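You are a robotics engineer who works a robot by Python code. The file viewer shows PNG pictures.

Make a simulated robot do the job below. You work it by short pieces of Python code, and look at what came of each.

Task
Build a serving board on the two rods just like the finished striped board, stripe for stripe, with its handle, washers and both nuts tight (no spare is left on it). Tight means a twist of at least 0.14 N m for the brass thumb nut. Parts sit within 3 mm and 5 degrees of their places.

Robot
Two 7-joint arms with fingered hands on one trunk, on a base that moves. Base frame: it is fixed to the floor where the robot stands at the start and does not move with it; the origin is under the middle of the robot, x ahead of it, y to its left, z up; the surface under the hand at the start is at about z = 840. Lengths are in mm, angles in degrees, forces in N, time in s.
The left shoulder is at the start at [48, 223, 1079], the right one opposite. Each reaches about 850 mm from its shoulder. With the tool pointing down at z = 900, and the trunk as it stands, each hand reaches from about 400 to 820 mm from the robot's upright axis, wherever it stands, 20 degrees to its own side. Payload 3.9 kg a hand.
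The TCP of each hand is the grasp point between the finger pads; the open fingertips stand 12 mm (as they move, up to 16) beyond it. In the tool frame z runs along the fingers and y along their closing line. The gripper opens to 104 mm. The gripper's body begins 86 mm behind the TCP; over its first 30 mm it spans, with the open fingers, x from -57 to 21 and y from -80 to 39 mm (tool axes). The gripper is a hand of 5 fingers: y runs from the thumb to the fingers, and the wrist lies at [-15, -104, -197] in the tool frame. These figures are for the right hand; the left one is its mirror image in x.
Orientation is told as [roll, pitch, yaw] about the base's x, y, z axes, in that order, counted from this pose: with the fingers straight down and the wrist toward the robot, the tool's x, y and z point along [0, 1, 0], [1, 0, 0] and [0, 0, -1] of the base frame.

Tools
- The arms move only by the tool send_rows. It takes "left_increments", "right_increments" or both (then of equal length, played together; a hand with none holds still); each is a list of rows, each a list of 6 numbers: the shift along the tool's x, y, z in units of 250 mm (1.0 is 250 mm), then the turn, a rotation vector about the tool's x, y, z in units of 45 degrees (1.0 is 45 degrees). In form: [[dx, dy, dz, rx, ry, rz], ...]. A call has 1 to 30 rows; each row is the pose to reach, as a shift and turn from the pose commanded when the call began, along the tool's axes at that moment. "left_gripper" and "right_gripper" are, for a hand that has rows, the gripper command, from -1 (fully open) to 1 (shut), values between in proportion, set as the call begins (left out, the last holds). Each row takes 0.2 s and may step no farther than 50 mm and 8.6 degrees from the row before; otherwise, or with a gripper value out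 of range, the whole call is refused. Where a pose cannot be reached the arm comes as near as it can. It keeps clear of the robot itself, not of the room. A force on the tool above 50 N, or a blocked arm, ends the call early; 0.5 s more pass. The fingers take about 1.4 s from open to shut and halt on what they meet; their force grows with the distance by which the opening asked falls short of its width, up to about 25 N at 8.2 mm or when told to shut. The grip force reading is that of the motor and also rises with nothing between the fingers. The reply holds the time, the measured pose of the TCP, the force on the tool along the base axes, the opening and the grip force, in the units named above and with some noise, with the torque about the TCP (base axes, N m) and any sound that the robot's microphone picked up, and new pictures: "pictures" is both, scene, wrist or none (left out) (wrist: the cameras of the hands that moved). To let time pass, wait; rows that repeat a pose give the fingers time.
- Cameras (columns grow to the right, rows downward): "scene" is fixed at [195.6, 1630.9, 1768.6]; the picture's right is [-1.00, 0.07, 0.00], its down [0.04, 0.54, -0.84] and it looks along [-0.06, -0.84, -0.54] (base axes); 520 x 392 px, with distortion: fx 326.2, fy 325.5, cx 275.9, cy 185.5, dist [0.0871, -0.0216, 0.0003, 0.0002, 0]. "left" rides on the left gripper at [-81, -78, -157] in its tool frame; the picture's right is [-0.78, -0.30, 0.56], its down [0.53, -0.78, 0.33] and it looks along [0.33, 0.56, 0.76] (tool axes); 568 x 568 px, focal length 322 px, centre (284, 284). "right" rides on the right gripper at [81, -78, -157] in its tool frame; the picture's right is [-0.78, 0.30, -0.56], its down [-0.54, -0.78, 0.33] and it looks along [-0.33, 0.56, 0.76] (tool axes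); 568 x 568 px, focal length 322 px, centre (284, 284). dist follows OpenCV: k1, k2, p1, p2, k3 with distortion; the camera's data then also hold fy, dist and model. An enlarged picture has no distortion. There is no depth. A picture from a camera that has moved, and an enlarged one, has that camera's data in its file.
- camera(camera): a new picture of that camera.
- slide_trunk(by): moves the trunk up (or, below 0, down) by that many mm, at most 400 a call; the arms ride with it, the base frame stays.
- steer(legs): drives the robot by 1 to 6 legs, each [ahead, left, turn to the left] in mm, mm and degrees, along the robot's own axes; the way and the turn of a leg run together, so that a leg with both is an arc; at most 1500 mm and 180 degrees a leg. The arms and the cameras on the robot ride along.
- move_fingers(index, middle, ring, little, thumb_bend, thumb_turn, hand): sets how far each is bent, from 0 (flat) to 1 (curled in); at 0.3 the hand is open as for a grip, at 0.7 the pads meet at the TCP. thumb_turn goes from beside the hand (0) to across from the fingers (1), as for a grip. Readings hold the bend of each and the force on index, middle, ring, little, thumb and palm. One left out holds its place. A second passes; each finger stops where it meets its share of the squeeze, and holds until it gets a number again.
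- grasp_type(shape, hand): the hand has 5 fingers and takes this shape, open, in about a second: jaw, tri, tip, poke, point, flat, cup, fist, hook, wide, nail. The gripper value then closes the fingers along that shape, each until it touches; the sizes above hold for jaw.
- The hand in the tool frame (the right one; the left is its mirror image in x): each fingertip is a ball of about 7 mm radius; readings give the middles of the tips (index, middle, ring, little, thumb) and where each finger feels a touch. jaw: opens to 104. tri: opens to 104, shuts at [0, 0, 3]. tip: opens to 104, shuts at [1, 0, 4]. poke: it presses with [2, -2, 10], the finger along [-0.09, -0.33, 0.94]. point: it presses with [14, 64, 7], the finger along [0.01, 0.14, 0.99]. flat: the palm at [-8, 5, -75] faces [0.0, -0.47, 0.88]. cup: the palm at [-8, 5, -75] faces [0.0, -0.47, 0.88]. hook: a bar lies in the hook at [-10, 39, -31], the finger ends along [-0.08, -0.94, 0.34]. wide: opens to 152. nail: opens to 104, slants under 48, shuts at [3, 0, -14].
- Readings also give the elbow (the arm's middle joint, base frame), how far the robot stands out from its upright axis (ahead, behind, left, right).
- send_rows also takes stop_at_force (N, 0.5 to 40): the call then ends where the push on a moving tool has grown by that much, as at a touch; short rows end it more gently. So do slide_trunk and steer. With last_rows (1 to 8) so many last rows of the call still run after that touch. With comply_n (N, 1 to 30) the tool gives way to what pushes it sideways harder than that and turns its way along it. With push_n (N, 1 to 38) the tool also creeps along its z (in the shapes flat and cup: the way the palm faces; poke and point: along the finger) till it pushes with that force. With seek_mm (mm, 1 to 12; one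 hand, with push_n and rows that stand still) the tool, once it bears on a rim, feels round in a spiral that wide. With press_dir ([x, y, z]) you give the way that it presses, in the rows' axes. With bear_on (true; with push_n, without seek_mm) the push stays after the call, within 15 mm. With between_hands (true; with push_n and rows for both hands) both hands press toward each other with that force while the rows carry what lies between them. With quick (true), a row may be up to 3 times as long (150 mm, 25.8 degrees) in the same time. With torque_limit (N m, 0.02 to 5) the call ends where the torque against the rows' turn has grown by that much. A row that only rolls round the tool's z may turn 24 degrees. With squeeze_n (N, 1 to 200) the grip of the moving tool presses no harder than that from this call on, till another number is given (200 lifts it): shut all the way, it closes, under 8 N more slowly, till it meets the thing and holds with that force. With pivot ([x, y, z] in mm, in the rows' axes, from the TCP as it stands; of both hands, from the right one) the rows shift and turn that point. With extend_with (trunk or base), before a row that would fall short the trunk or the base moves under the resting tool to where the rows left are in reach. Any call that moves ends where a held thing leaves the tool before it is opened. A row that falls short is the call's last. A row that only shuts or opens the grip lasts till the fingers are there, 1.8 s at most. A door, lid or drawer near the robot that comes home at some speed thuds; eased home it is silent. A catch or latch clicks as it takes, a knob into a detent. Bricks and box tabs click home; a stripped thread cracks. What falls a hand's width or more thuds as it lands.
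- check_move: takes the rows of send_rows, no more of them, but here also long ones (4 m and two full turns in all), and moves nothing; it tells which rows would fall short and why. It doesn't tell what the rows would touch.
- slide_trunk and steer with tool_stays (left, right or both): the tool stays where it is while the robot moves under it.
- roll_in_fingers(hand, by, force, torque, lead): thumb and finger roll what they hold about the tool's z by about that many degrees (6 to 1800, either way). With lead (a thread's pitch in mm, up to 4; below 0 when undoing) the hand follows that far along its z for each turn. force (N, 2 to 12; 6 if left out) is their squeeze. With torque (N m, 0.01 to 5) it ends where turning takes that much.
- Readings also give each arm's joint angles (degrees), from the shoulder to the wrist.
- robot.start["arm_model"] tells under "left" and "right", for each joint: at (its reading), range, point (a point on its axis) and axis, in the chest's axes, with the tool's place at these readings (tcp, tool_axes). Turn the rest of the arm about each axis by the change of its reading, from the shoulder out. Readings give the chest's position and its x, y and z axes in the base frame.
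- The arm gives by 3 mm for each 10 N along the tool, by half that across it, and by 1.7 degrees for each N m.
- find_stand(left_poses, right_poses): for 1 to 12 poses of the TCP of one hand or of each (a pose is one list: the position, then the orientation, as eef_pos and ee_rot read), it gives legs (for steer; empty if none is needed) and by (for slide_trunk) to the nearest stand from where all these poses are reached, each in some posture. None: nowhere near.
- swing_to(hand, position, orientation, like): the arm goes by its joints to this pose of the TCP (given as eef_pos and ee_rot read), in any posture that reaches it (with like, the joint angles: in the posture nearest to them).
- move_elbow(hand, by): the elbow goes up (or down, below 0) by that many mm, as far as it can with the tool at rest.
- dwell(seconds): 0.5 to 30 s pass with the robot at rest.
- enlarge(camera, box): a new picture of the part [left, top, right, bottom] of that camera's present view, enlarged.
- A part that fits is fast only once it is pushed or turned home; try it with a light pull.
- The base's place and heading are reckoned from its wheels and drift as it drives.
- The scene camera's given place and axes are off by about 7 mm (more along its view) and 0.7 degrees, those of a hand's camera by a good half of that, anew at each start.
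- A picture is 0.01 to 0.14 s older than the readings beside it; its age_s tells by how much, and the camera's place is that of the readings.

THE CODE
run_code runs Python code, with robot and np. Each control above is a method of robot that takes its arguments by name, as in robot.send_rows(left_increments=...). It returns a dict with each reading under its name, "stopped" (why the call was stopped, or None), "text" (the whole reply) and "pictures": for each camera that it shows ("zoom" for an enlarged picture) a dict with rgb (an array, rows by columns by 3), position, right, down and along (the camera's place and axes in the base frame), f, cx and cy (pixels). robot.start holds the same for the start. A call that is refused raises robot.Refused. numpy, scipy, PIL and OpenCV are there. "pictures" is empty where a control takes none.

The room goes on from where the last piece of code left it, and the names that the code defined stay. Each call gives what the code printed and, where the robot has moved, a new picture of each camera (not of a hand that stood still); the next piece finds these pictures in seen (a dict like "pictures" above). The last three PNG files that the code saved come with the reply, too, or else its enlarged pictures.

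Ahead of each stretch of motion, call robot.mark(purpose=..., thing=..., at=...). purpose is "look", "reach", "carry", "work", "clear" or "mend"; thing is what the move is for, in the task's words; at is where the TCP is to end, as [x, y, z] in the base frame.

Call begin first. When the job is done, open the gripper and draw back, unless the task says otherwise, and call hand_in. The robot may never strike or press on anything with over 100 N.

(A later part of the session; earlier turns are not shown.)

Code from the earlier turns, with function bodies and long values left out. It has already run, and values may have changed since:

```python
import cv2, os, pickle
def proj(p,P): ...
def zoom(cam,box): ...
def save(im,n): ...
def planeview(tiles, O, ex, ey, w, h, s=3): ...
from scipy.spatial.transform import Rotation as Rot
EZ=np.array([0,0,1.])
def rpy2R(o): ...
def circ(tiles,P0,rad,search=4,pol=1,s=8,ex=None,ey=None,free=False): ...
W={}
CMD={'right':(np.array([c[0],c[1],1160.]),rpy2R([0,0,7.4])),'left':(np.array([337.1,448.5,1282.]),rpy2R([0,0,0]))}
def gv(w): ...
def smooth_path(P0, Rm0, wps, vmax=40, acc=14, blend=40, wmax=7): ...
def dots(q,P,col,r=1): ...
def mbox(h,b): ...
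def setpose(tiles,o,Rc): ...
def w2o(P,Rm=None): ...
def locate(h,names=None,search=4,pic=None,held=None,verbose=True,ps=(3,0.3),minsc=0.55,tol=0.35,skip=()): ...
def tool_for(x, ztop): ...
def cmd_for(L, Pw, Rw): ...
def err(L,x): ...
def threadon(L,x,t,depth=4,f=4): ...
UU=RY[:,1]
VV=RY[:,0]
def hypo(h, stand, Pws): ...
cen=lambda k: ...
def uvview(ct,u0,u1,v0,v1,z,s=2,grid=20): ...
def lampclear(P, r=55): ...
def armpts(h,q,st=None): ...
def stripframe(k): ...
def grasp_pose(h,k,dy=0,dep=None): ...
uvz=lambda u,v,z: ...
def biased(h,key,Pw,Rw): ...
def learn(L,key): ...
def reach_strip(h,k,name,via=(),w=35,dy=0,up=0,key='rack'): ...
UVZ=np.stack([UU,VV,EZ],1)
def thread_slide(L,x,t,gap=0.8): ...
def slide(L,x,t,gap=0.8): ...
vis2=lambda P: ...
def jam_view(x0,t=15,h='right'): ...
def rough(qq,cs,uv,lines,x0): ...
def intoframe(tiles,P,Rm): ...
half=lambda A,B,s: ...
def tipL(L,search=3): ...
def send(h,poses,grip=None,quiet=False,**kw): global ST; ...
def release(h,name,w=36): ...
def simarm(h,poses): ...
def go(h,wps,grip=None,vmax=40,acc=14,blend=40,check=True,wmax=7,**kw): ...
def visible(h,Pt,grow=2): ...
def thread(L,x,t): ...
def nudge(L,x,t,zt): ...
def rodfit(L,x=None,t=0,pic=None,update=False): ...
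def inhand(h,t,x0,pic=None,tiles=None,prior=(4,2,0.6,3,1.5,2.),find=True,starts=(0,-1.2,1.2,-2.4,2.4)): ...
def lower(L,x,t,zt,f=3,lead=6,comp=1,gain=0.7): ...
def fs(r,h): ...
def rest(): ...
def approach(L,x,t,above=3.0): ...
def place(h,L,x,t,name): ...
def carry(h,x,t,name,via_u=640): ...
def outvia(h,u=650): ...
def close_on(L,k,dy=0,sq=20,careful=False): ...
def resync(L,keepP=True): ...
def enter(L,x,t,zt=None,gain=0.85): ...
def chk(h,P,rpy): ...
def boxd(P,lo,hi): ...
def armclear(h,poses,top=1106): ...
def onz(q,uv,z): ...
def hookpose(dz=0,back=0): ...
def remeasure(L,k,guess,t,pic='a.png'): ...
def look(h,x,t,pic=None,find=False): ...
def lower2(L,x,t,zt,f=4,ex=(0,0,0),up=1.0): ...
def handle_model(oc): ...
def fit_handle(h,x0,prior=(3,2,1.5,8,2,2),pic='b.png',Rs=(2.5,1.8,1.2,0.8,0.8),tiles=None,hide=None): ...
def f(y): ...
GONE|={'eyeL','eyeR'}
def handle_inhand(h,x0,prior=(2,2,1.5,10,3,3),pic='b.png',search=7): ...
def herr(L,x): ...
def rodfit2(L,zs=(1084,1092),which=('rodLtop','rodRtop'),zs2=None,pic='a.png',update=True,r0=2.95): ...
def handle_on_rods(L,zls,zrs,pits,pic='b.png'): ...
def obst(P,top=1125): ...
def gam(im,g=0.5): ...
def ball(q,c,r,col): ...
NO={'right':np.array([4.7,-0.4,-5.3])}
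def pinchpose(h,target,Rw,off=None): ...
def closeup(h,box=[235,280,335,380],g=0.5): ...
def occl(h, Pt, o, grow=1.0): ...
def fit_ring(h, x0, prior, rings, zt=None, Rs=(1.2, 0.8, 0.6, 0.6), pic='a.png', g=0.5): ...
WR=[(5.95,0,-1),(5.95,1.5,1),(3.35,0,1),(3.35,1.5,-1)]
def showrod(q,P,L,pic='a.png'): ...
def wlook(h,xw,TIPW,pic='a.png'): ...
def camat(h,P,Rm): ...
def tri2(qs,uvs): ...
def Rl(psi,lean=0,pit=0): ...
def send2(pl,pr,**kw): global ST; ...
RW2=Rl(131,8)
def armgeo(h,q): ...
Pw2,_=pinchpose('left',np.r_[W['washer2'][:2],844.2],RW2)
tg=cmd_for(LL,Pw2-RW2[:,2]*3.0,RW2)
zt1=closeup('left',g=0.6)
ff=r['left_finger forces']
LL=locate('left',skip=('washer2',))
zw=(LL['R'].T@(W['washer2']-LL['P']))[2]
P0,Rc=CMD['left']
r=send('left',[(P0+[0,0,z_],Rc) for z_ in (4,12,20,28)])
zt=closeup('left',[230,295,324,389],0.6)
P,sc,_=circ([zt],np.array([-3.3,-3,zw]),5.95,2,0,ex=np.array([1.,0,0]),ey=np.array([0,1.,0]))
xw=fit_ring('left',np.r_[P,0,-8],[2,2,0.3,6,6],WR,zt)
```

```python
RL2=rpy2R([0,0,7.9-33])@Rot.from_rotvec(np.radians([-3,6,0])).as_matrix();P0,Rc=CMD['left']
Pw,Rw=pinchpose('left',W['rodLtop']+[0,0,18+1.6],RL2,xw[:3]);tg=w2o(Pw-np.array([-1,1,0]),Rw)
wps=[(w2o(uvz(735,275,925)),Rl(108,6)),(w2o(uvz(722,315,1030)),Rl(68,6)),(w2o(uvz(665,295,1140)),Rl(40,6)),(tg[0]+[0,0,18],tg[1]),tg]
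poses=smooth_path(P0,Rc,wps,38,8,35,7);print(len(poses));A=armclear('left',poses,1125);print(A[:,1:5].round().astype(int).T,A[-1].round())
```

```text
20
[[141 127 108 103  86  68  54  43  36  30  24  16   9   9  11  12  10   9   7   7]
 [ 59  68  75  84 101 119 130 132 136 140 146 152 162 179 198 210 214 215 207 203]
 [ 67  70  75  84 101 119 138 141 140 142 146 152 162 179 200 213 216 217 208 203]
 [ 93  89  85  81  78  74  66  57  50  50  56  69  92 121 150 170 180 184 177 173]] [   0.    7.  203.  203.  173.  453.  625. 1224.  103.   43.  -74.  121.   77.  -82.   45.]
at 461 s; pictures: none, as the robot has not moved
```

```python
r=go('left',wps,vmax=38,acc=8,blend=35,wmax=7);print(r['left_finger forces'],r['left_elbow'])
LL=locate('left',pic='c.png');zt=closeup('left',[225,295,325,395],0.7);xw=fit_ring('left',xw,[1,1,0.2,6,6],WR,zt,pic=None)
tp=LL['R'].T@(W['rodLtop']-LL['P']);print('tip in tool',tp.round(2))
ex_,ey_=LL['R'].T@UU,LL['R'].T@VV
P,sc,im=circ([zt],tp,2.1,2.5,0,s=24,ex=ex_,ey=ey_,free=True);print('tip',P.round(2),sc,circ.r);showrod(fit_ring.q,P,LL)
LR=locate('right');q=setpose([LR['p']],LR['o'],LR['Rc'])[0];uv=proj(q,W['rodLtop']+[0,0,8]);zr=setpose([zoom('right',[uv[0]-47,uv[1]-47,uv[0]+47,uv[1]+47])],LR['o'],LR['Rc'])[0]
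zr['rgb']=gam(zr['rgb'],0.7).copy();dots(zr,LL['P']+LL['R']@P,(255,0,0),1.5);dots(zr,LL['P']+LL['R']@xw[:3],(0,255,0),1.5);save(zr['rgb'],'b.png')
```

```text
sim: clearance 7 elbow [ 363.  681. 1224.] end [103.  43. -74. 121.  77. -82.  45.] [ 363.  681. 1224.]
t 465.2 left [566.4, 362.6, 1118.9] [6.5, -2.9, -25.7] F [0.6, 0.2, 0.4] T [-0.02, 0.01, 0.03] w 4.1 q [103, 41, -73, 121, 76, -82, 45] | cmd [ 566.1  363.5 1118.4] [  6.   -3.  -25.3]
[4.7, 0.1, 0.0, 0.1, 4.4, 0.0] [364.4, 681.5, 1223.7]
left located: tool [ 565.82  360.85 1117.08] [  6.41  -2.81 -25.69] shift [ 1.27 -0.66  0.06] [-0.   -0.01 -0.  ] n 1 sd [0.77 0.91 2.89 0.08 0.08 0.08] rms 0.0 out []
   ring [-3.35 -4.7  -6.03  6.86 -3.04] inl {0: (12, 13), 1: (8, 16), 2: (3, 8), 3: (1, 8)}
tip in tool [-3.86 -6.71 12.12]
tip [-4.07 -6.88 12.09] 0.5087612867355347 1.9700623714544132
right located: tool [ 558.91   36.23 1089.46] [ -0.42 -20.07  69.93] shift [-0.75 -0.63 -0.86] [ 0.03  0.01 -0.03] n 6 sd [0.52 0.17 0.46 0.04 0.05 0.03] rms 0.06 out [('screwNL', 0.5)]
at 465 s; pictures: scene, left, c.png, a.png, b.png
```

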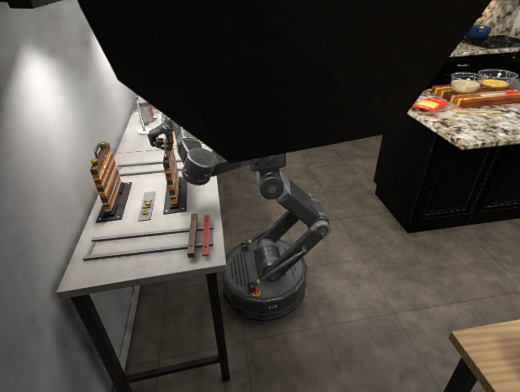

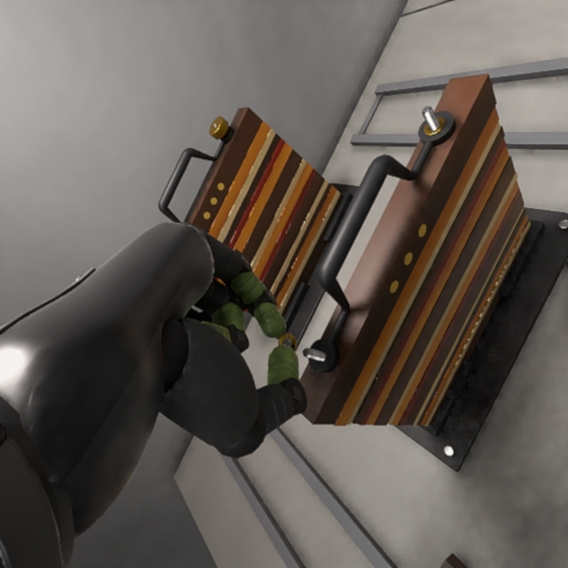

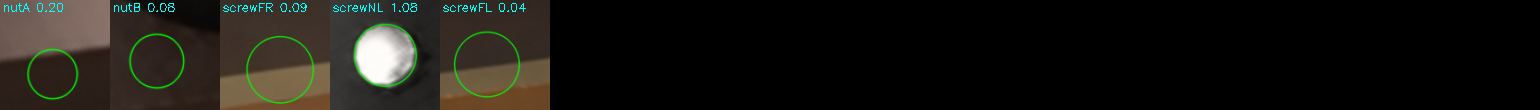

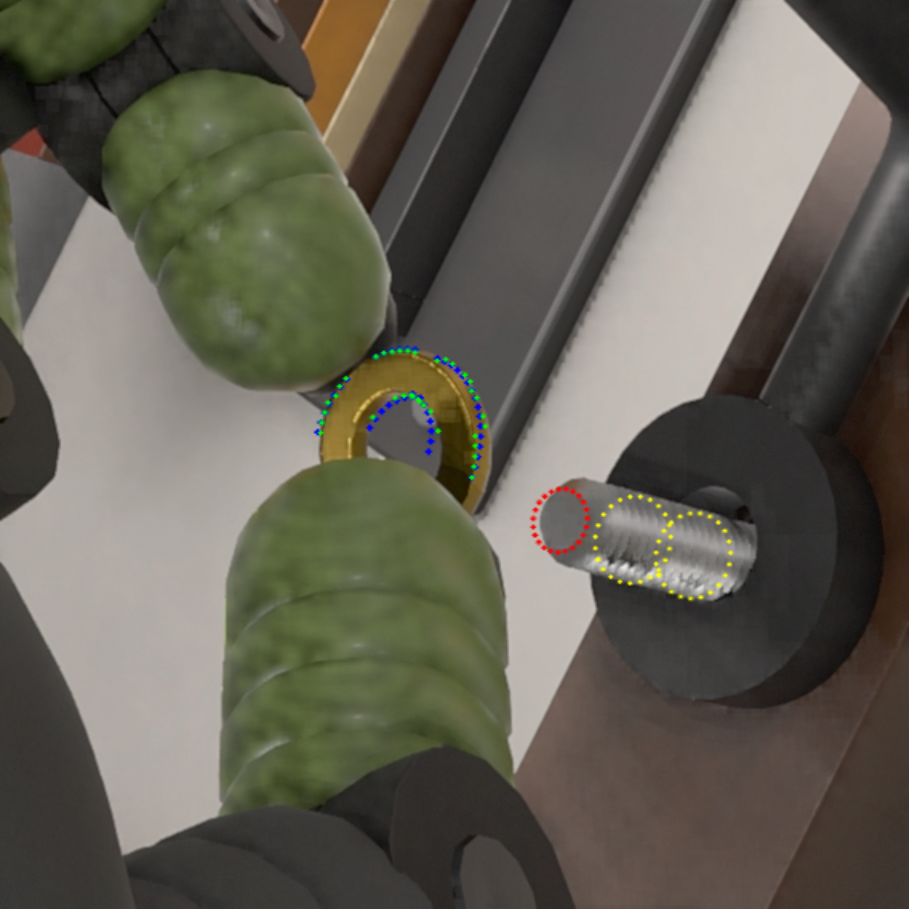

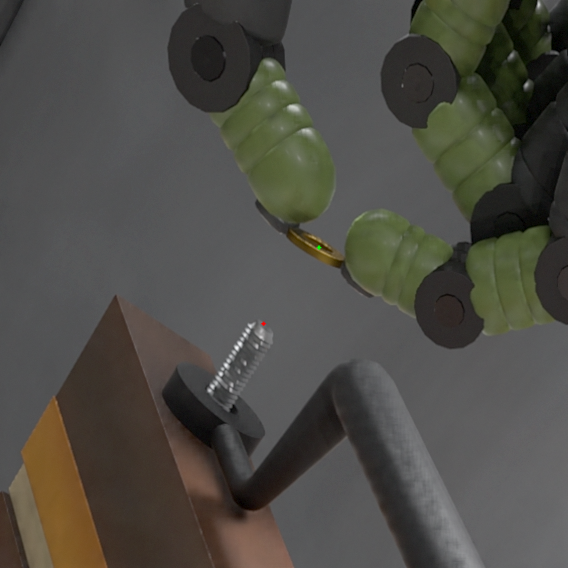

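```python
best_=[]
for dx in (-0.6,-0.3,0):
    x_=fit_ring('left',np.r_[xw[0]+dx,xw[1],-6.05,5,-6],[1,1,0.1,4,4],WR,zt,pic=None,Rs=(0.6,0.5,0.5))
xw=fit_ring('left',np.r_[xw[0]-0.5,xw[1],-6.05,5,-6],[1,1,0.1,4,4],WR,zt,pic='a.png',Rs=(0.6,0.5,0.5))
zl=setpose([zoom('left',mbox('left',[225,295,325,395]))],LL['o'],LL['Rc'])[0]
uvw=proj(zl,LL['P']+LL['R']@(xw[:3]+[0,0,0.75]));uvt=np.array([565,519])/1.6
Pw_,e1=tri2([zl,zr],[uvw,(315.5,246.5)]);Pt_,e2=tri2([zl,zr],[uvt,(263.5,325)])
print('washer mid',(Pw_@UVZ).round(2),e1,'in tool',(LL['R'].T@(Pw_-LL['P'])).round(2),'tip',(Pt_@UVZ).round(2),e2,(W['rodLtop']@UVZ).round(2),'diff',((Pt_-Pw_)@UVZ).round(2))
save(cv2.resize(zr['rgb'][200:420,190:410],None,fx=4,fy=4,interpolation=cv2.INTER_CUBIC),'b.png')
```

```text
ring [-3.64 -5.14 -6.04 -1.77 -5.01] inl {0: (12, 13), 1: (8, 17), 2: (4, 7), 3: (3, 8)}
   ring [-3.63 -5.12 -6.05 -0.76 -4.89] inl {0: (11, 13), 1: (8, 17), 2: (4, 7), 3: (2, 8)}
   ring [-3.41 -4.72 -6.05  6.46 -3.11] inl {0: (11, 13), 1: (8, 16), 2: (3, 8), 3: (2, 8)}
   ring [-3.61 -5.11 -6.04 -2.05 -4.94] inl {0: (8, 12), 1: (11, 17), 2: (5, 8), 3: (3, 8)}
washer mid [ 602.91  279.01 1122.2 ] [0.06, 0.06] in tool [-3.86 -5.32 -5.86] tip [ 603.27  280.65 1104.09] [0.07, 0.07] [ 603.6   280.96 1104.28] diff [  0.37   1.64 -18.11]
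at 465 s; pictures: a.png, b.png
```

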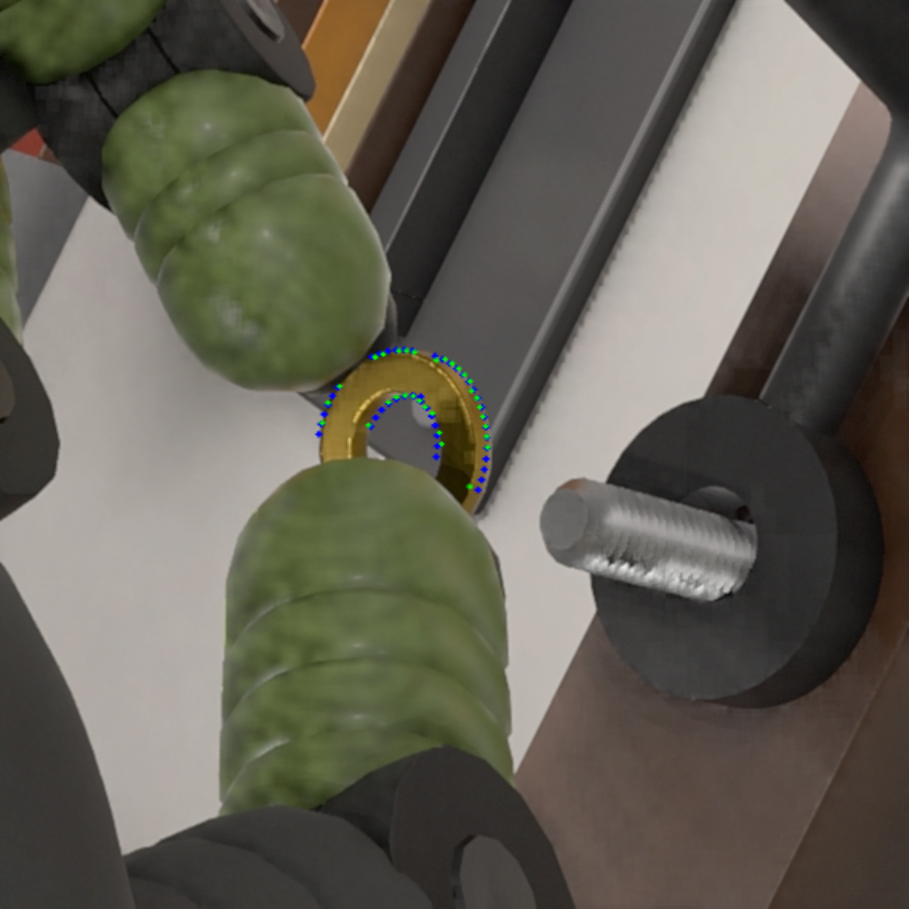

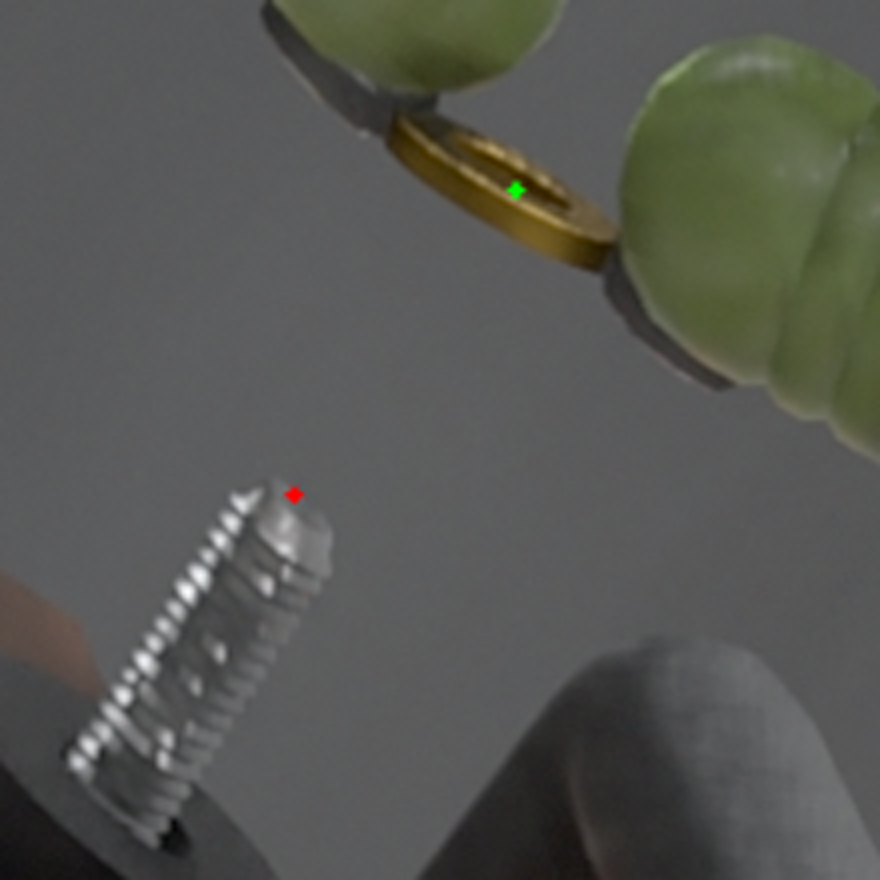

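```python
Pt_,_=tri2([zl,zr],[uvt,(264.3,325.5)]);Pw_,_=tri2([zl,zr],[uvw+[1.5,1],(316,247.3)]);TIPW=Pt_;wm=LL['R'].T@(Pw_-LL['P']);print(((Pt_-Pw_)@UVZ).round(2),wm.round(2))
P0,Rc=CMD['left'];tg=(P0+Pt_-Pw_+[0,0,0.8+2.2],Rc)
r=send('left',smooth_path(P0,Rc,[tg],vmax=7,acc=5))
def two(TIP,wm,rad=(5.95,3.35),dz=0.75):
    L=locate('left',verbose=False);zl=setpose([zoom('left',mbox('left',[230,295,324,389]))],L['o'],L['Rc'])[0]
    q=setpose([LR['p']],LR['o'],LR['Rc'])[0];uv=proj(q,TIP);z2=setpose([zoom('right',[uv[0]-47,uv[1]-47,uv[0]+47,uv[1]+47])],LR['o'],LR['Rc'])[0]
    Wm=L['P']+L['R']@wm;an=np.linspace(0,6.28,24)[:,None];C=np.c_[np.cos(an),np.sin(an),0*an];ims=[]
    for z_,k_,c_ in ((zl,2,140),(z2,4,70)):
        c0=proj(z_,TIP);q=dict(z_);x0=int(np.clip(c0[0]-c_,0,568-2*c_));y0=int(np.clip(c0[1]-c_,0,568-2*c_))
        q['rgb']=cv2.resize(gam(z_['rgb'][y0:y0+2*c_,x0:x0+2*c_],0.7),None,fx=k_*1.25,fy=k_*1.25,interpolation=cv2.INTER_CUBIC);s_=k_*1.25
        q.update(f=z_['f']*s_,cx=(z_['cx']-x0)*s_,cy=(z_['cy']-y0)*s_);q.pop('fy',None)
        dots(q,TIP+2.05*C,(255,0,0),1);dots(q,TIP-[0,0,9]+2.9*C,(255,255,0),1)
        for r_ in rad:dots(q,Wm+[0,0,dz]+r_*C,(0,255,0),1)
        ims.append(q['rgb'])
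    save(np.hstack(ims),'a.png');e=TIP-Wm;print('   tip - part (ahead,left,up)',(e@UVZ).round(2));return L,e
LL,e=two(TIPW,wm)
```

```text
[  0.42   1.62 -18.  ] [-3.83 -5.29 -5.71]
t 466.4 left [568.0, 364.1, 1103.7] [6.6, -3.0, -25.8] F [0.2, -0.6, 0.8] T [0.04, 0.0, 0.04] w 3.6 q [102, 42, -76, 122, 74, -80, 46] | cmd [ 566.3  365.2 1103.4] [  6.   -3.  -25.3]
   tip - part (ahead,left,up) [ 0.13  0.46 -5.77]
at 466 s; pictures: scene, left, a.png
```

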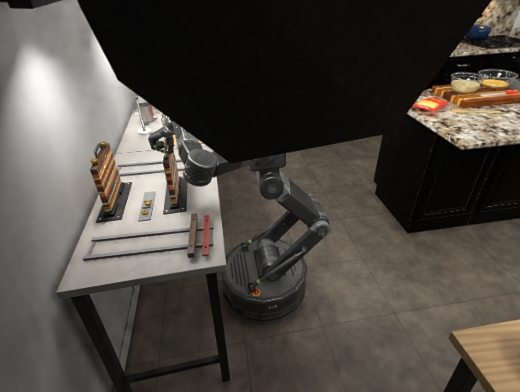

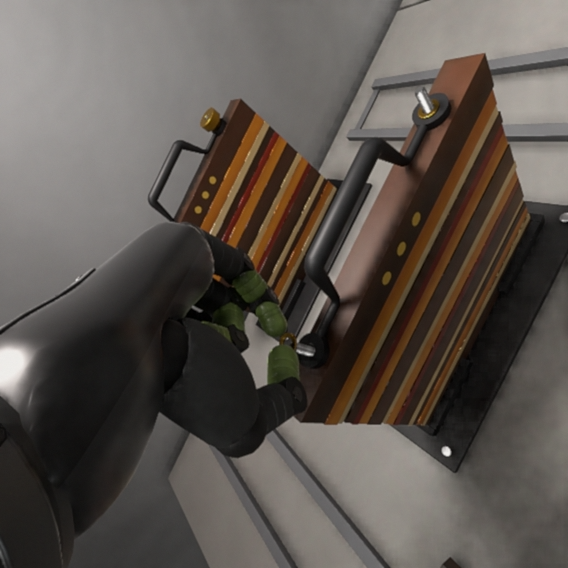

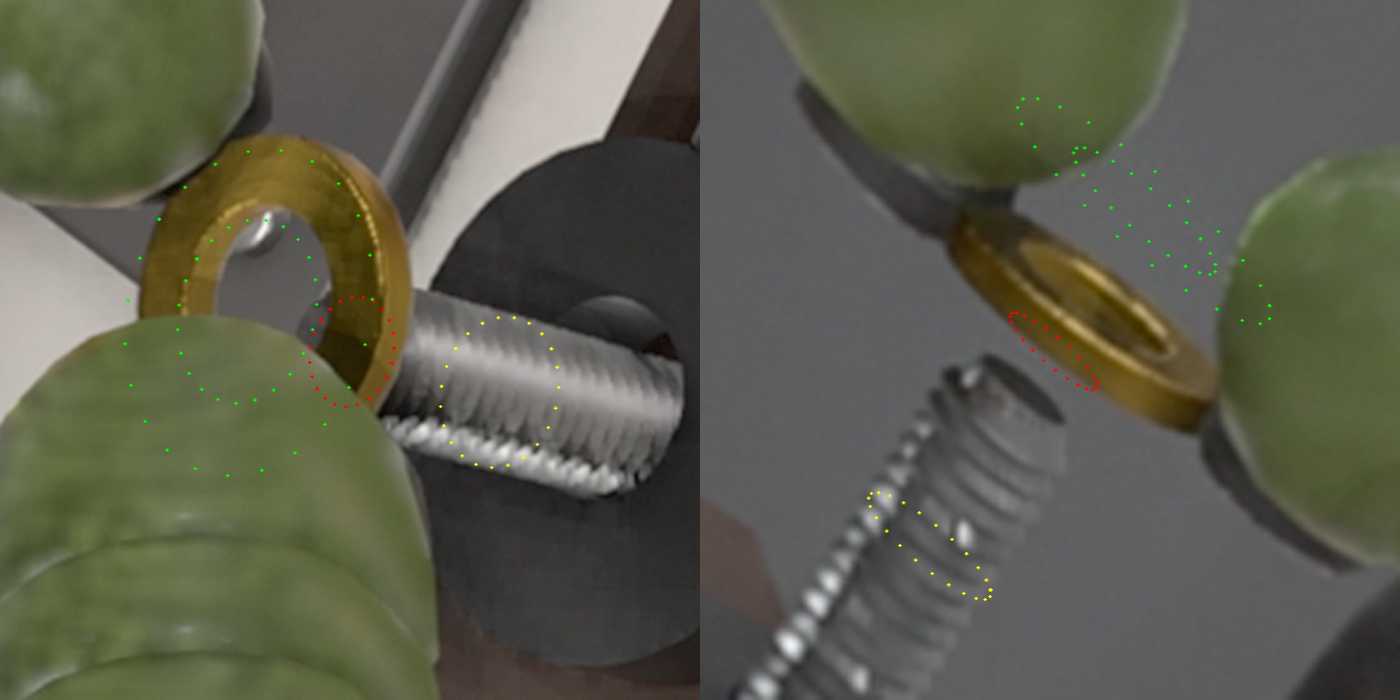

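```python
def views(TIP,lb=[230,295,324,389],half_=(140,70),g=0.7):
    global LL,LR
    LL=locate('left',verbose=False);LR=locate('right',verbose=False);out=[]
    for h,L,c_ in (('left',LL,half_[0]),('right',LR,half_[1])):
        uv=proj(setpose([L['p']],L['o'],L['Rc'])[0],TIP);z_=setpose([zoom(h,[uv[0]-47,uv[1]-47,uv[0]+47,uv[1]+47])],L['o'],L['Rc'])[0]
        c0=proj(z_,TIP);q=dict(z_);x0=int(np.clip(c0[0]-c_,0,568-2*c_));y0=int(np.clip(c0[1]-c_,0,568-2*c_));s_=350/c_
        q['rgb']=cv2.resize(gam(z_['rgb'][y0:y0+2*c_,x0:x0+2*c_],g),(700,700),interpolation=cv2.INTER_CUBIC)
        q.update(f=z_['f']*s_,cx=(z_['cx']-x0)*s_,cy=(z_['cy']-y0)*s_);q.pop('fy',None);out.append(q)
    return out
an=np.linspace(0,2*np.pi,32,endpoint=False)[:,None];CIR=np.c_[np.cos(an),np.sin(an),0*an]
def overlay(V,items,pic='a.png'):
    ims=[]
    for q in V:
        q=dict(q);q['rgb']=q['rgb'].copy()
        for P,r_,col in items:dots(q,P+r_*CIR,col,1)
        ims.append(q['rgb'])
    save(np.hstack(ims),pic)
V=views(TIPW);overlay(V,[])
```

```text
at 466 s; pictures: a.png
```

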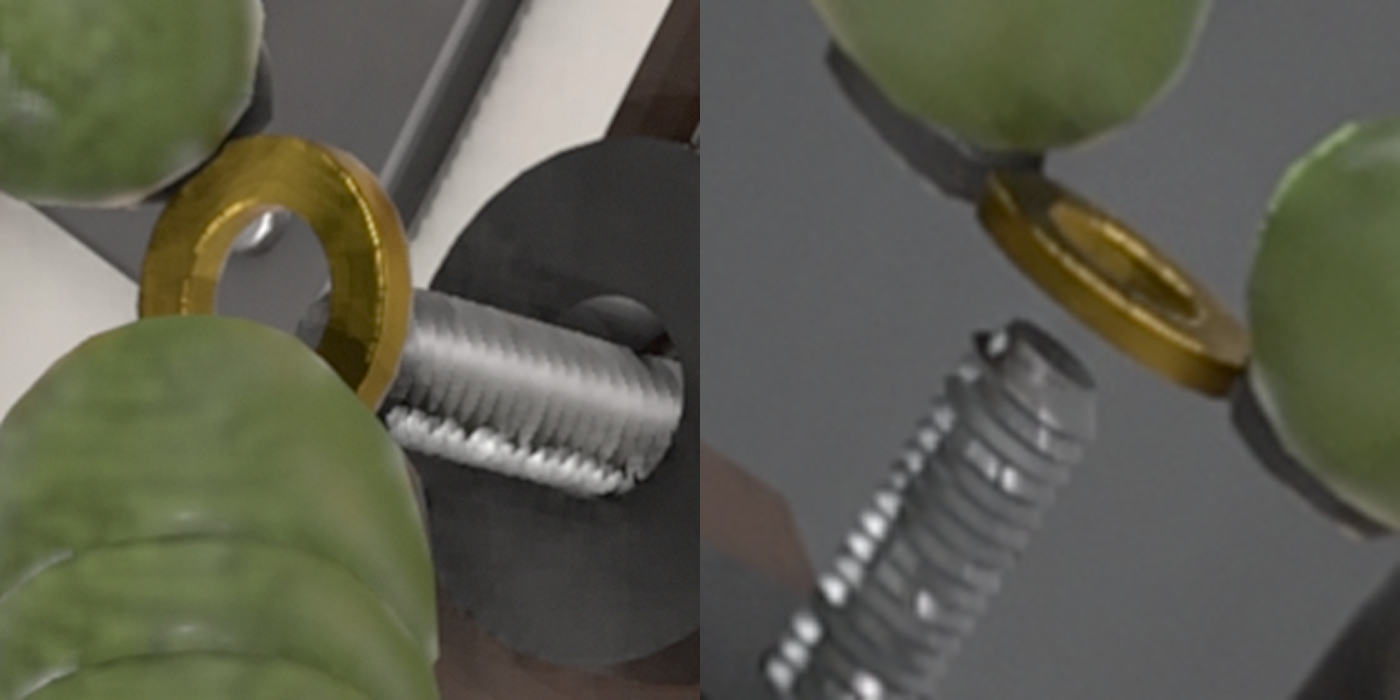

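```python
Pw_,e1=tri2(V,[(275,299),(1114-700,283)]);Pt_,e2=tri2(V,[(341,340),(1053-700,355)])
print(e1,e2,'tip - washer mid',((Pt_-Pw_)@UVZ).round(2))
overlay(V,[(Pt_,2.05,(255,0,0)),(Pt_-[0,0,9],2.9,(255,255,0)),(Pw_+[0,0,.75],5.95,(0,255,0)),(Pw_+[0,0,.75],3.35,(0,255,0)),(Pw_-[0,0,.75],5.95,(0,255,255))])
```

```text
[0.41, 0.41] [0.29, 0.29] tip - washer mid [-0.3   0.7  -3.89]
at 466 s; pictures: a.png
```

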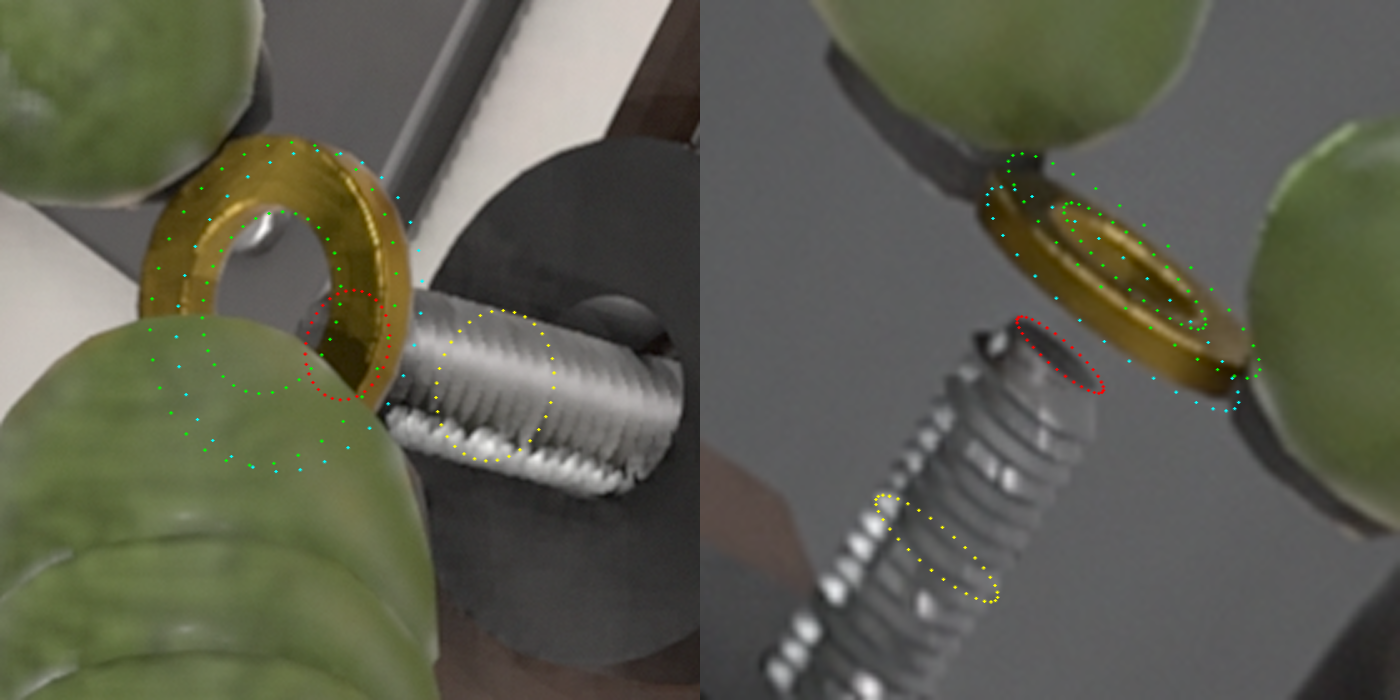

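```python
P0,Rc=CMD['left'];d=0.65*VV-0.2*UU
r=send('left',[(P0+d-[0,0,z_],Rc) for z_ in (1.2,2.8,4.5,6.2,7.6)],stop_at_force=1.5);print(r['left_finger forces'])
V=views(TIPW);overlay(V,[])
```

```text
t 468.1 left [566.3, 366.1, 1094.1] [6.4, -2.7, -25.7] F [-0.6, 0.2, 0.2] T [0.02, -0.01, 0.01] w 4.7 q [101, 43, -77, 123, 73, -80, 46] | cmd [ 566.1  365.8 1095.8] [  6.   -3.  -25.3]
[5.1, 0.0, 0.0, 0.1, 5.1, 0.1]
at 468 s; pictures: scene, left, a.png
```

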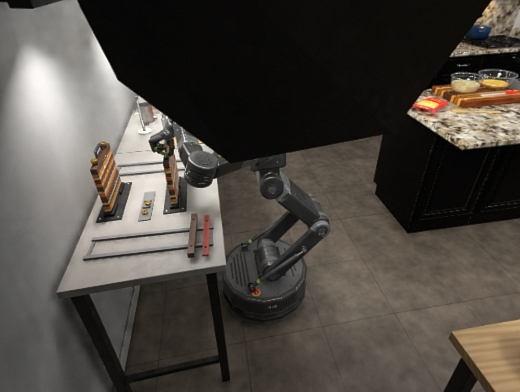

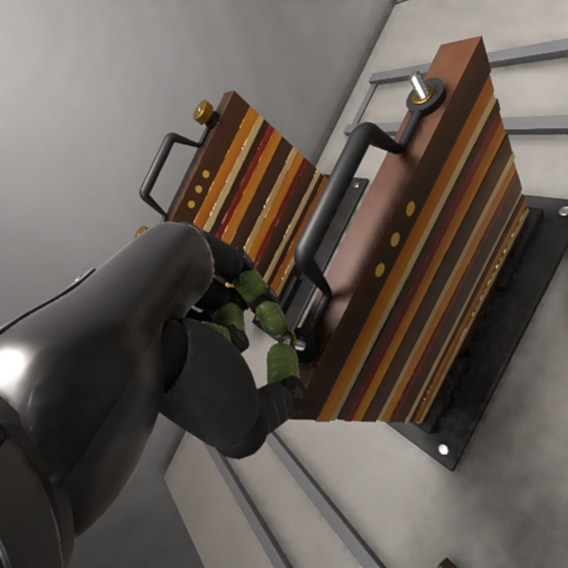

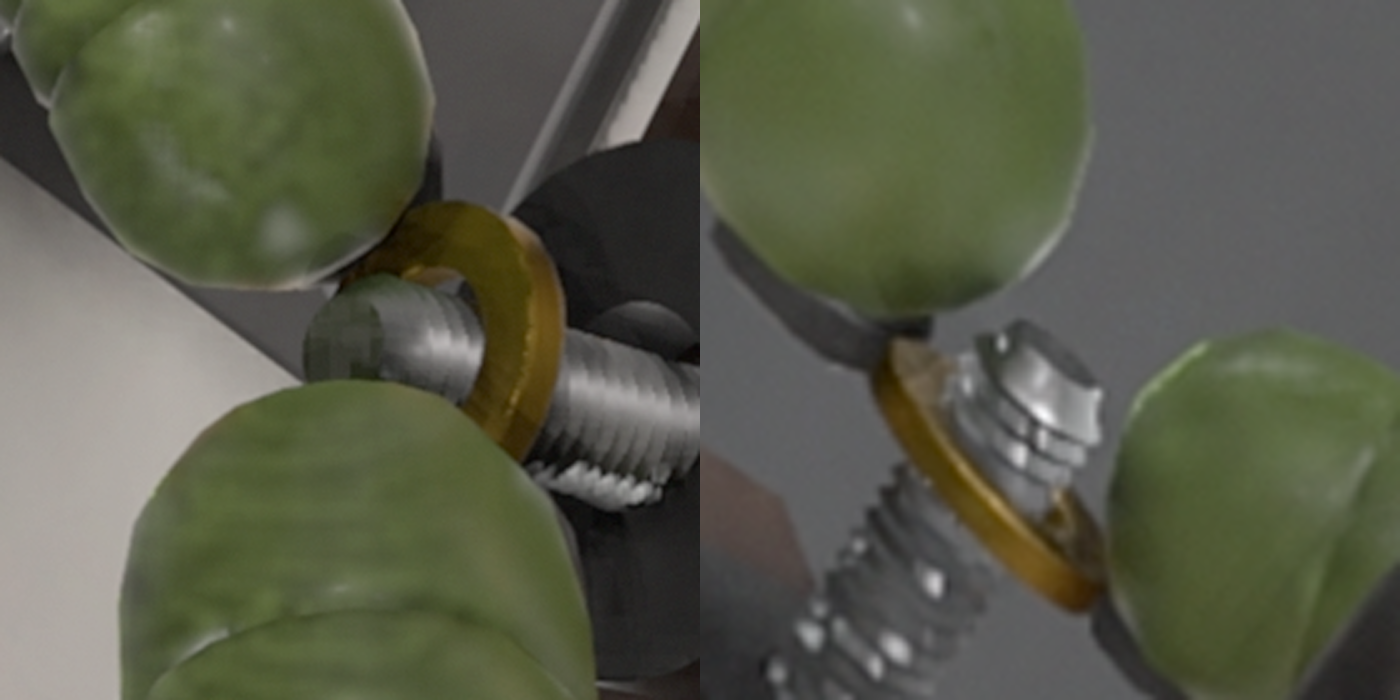

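```python
P0,Rc=CMD['left'];robot.mark(purpose='clear',thing='washer',at=(P0+[0,0,40]).round(1).tolist())
r=send('left',[(P0,Rc)],grip=gv(22))
V=views(TIPW-[0,0,8],half_=(200,120));overlay(V,[])
```

```text
t 469.7 left [566.4, 366.0, 1094.1] [6.4, -2.7, -25.7] F [0.0, 0.3, 0.0] T [0.0, 0.02, -0.01] w 23.7 q [101, 43, -77, 123, 73, -80, 46] | cmd [ 566.1  365.8 1095.8] [  6.   -3.  -25.3]
at 470 s; pictures: scene, left, a.png
```

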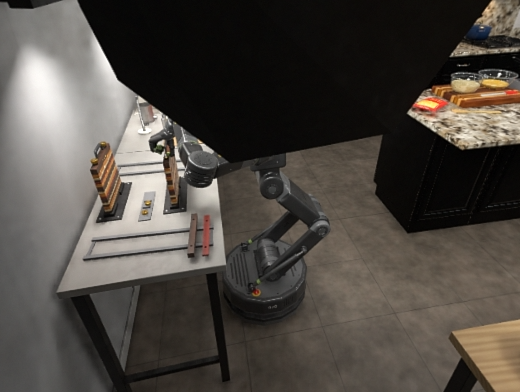

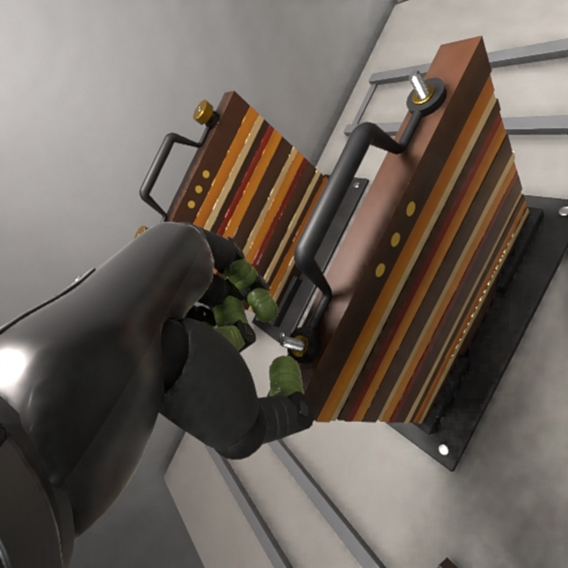

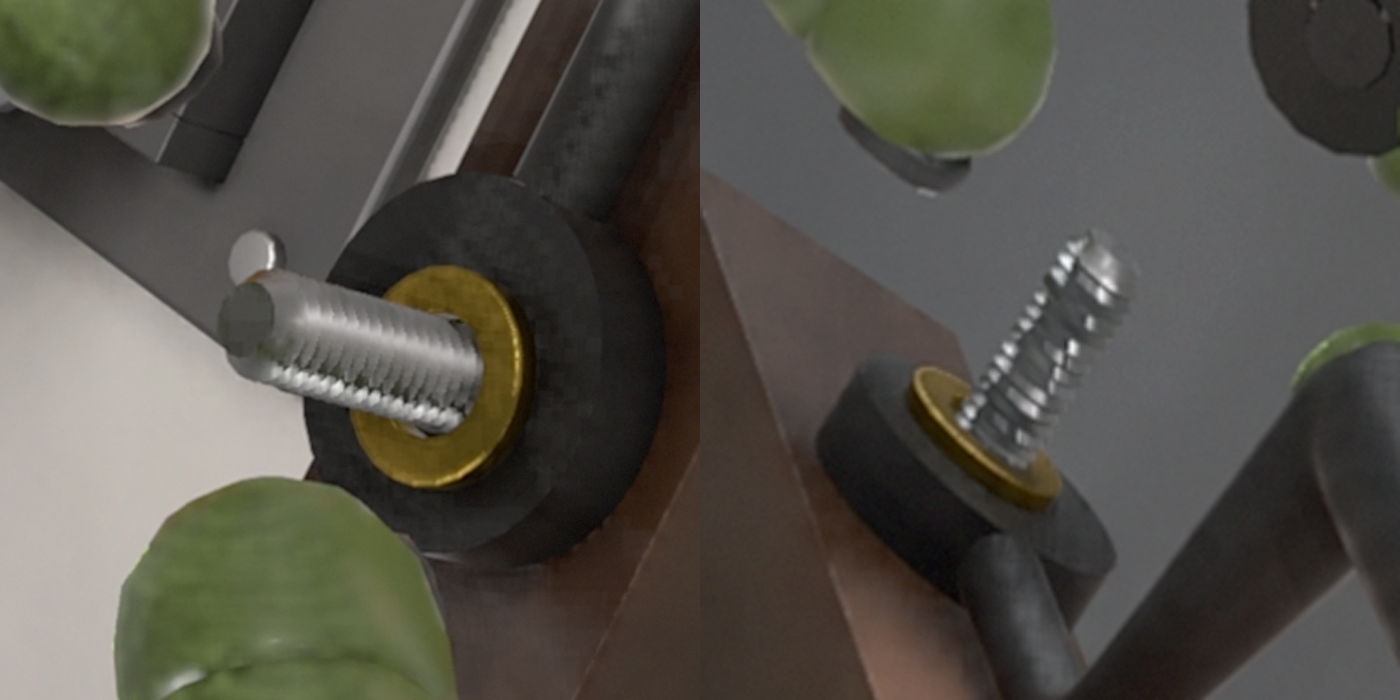

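```python
Ta=setpose([zoom('left',b) for b in ([330,30,530,230],[340,130,540,330],[300,240,500,440],[130,80,260,210],[200,100,340,240],[230,160,350,280])],LL['o'],LL['Rc'])
mine=planeview(Ta[:3],uvz(592.3,190,1090),-VV,-EZ,100,250,4)
samp=planeview(Ta[3:],uvz(862.2,180,1090),-VV,-EZ,100,250,4)
im=gam(np.hstack([mine,samp]),0.7).copy()
for z_ in range(850,1090,10): r_=int((1090-z_)*4);cv2.line(im,(392,r_),(408,r_),(0,255,255),1);cv2.putText(im,str(z_),(410,r_+4),0,0.4,(0,255,255),1)
save(im,'a.png')
```

```text
at 470 s; pictures: a.png
```

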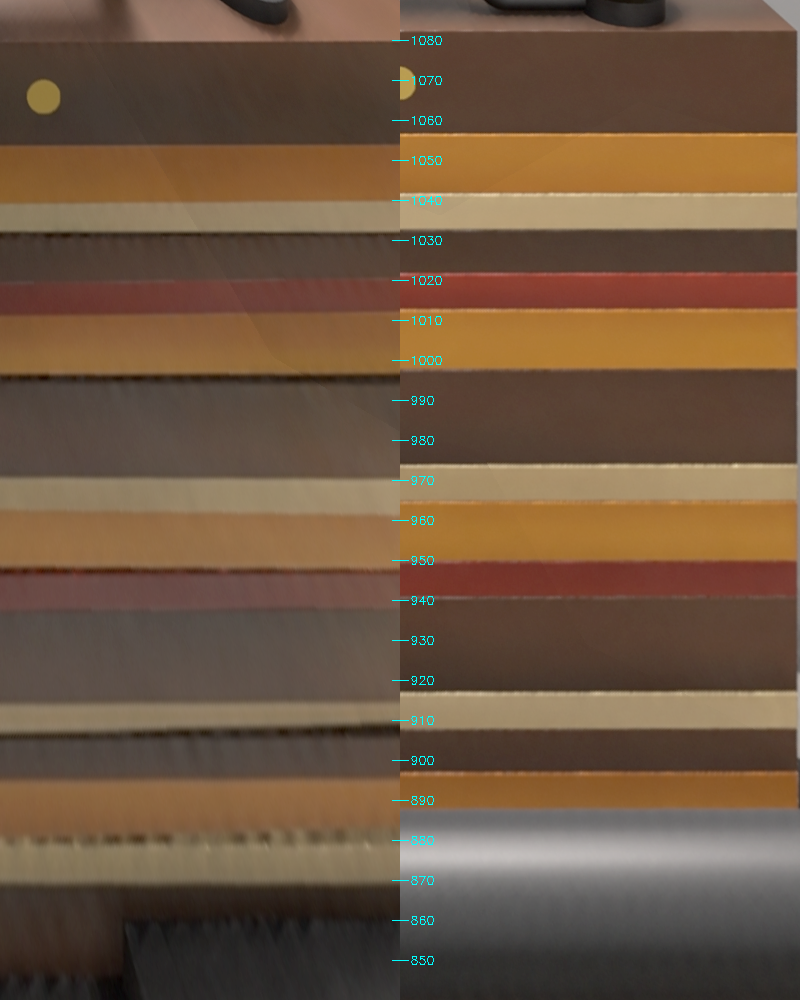

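```python
RNB=Rl(73);NT={'left':np.array([0.0,-1.8,4.5])}
PwB=W['nutB']-[0,0,4.2]-RNB@NT['left']
robot.mark(purpose='reach',thing='brass thumb nut',at=w2o(PwB).round(1).tolist())
P0,Rc=CMD['left']
wps=[(P0+[0,0,42],Rc),(w2o(uvz(690,320,1125)),Rl(48)),(w2o(uvz(728,338,1010)),RNB),(w2o(PwB+[0,0,48]),RNB)]
poses=smooth_path(P0,Rc,wps,40,9,35,7);A=armclear('left',poses,1125);print(len(poses),A[:,1:5].min(0).round())
r=go('left',wps,vmax=40,acc=9,blend=35,wmax=7)
ST=robot.grasp_type(shape='tip',hand='left');print(ST['left_fingertips'],ST['left_gripper_width'])
LL=locate('left',pic='c.png');print(((LL['P']-PwB)@UVZ).round(2))
```

```text
14 [  1. 154. 154.  68.]
   sim: clearance 1 elbow [ 359.  688. 1213.] end [ 75.  38. -74.  78.  99. -62. -41.] [ 374.  665. 1099.]
t 472.9 left [679.2, 433.6, 904.3] [0.2, 0.2, -65.3] F [0.4, 0.6, -0.3] T [-0.03, 0.02, 0.02] w 23.7 q [75, 38, -73, 77, 98, -63, -41] | cmd [677.5 432.9 906.2] [  0.    0.  -65.1]
[[-0.1, 54.5, 3.1], [9.6, -4.2, -47.1], [25.3, -6.7, -56.3], [36.3, -8.3, -62.2], [-1.3, -58.0, 2.0]] 93.7
left located: tool [677.91 430.88 904.66] [  0.16   0.22 -65.48] shift [-0.99 -0.12 -0.48] [-0.06  0.03 -0.12] n 3 sd [0.42 0.26 0.48 0.07 0.11 0.05] rms 0.13 out []
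[ 0.54 -0.46 46.44]
at 477 s; pictures: scene, left, c.png
```

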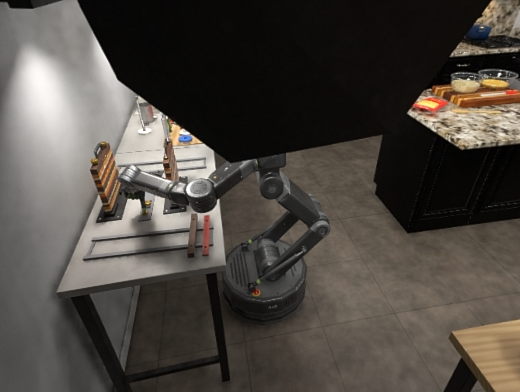

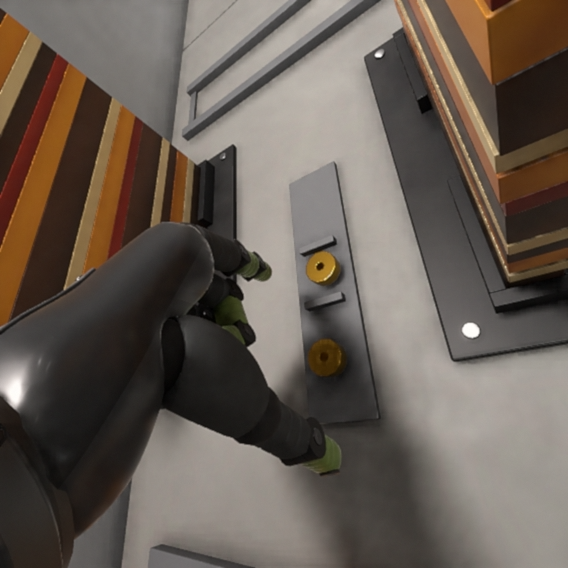

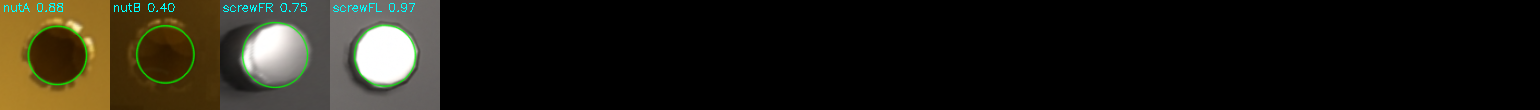

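```python
NT['left']=np.array([0.0,-2.2,4.8]);PwB=W['nutB']-[0,0,3.6]-RNB@NT['left'];tg=cmd_for(LL,PwB,RNB)
r=send('left',[(tg[0]+[0,0,z_],tg[1]) for z_ in (44,38,30,22,14,7,2,0)],grip=gv(35));print(r['left_fingertips'],r['left_finger forces'])
LL=locate('left',pic='c.png');print(((LL['P']-PwB)@UVZ).round(2),'nut top in tool',(LL['R'].T@(W['nutB']-LL['P'])).round(2))
zt=closeup('left',[220,285,340,405],0.6)
for i in (0,4): ball(zt,np.array(r['left_fingertips'][i])+[1.0,-2.3,1.4],7 if i==0 else 8,(0,0,255))
save(cv2.resize(zt['rgb'],None,fx=1.5,fy=1.5),'a.png')
```

```text
t 481.0 left [678.4, 434.3, 858.7] [-0.2, -0.2, -64.9] F [-0.6, -0.2, 0.0] T [-0.02, 0.02, -0.02] w 34.9 q [71, 37, -75, 75, 98, -59, -44] | cmd [677.1 432.9 860.7] [ -0.2  -0.2 -64.7]
[[0.1, 25.8, 4.0], [9.6, -4.2, -47.1], [25.4, -7.6, -55.2], [35.7, -8.0, -61.2], [-0.2, -26.0, 3.1]] [0.0, 0.1, 0.0, 0.0, 0.0, 0.0]
left located: tool [676.31 431.44 858.33] [ -0.2   -0.11 -64.87] shift [-0.73 -0.48 -0.56] [0.   0.01 0.04] n 2 sd [0.25 0.26 0.34 0.08 0.08 0.07] rms 0.03 out []
[-1.08  0.7  -0.79] nut top in tool [ 0.84 -1.21  0.4 ]
at 481 s; pictures: scene, left, c.png, a.png
```

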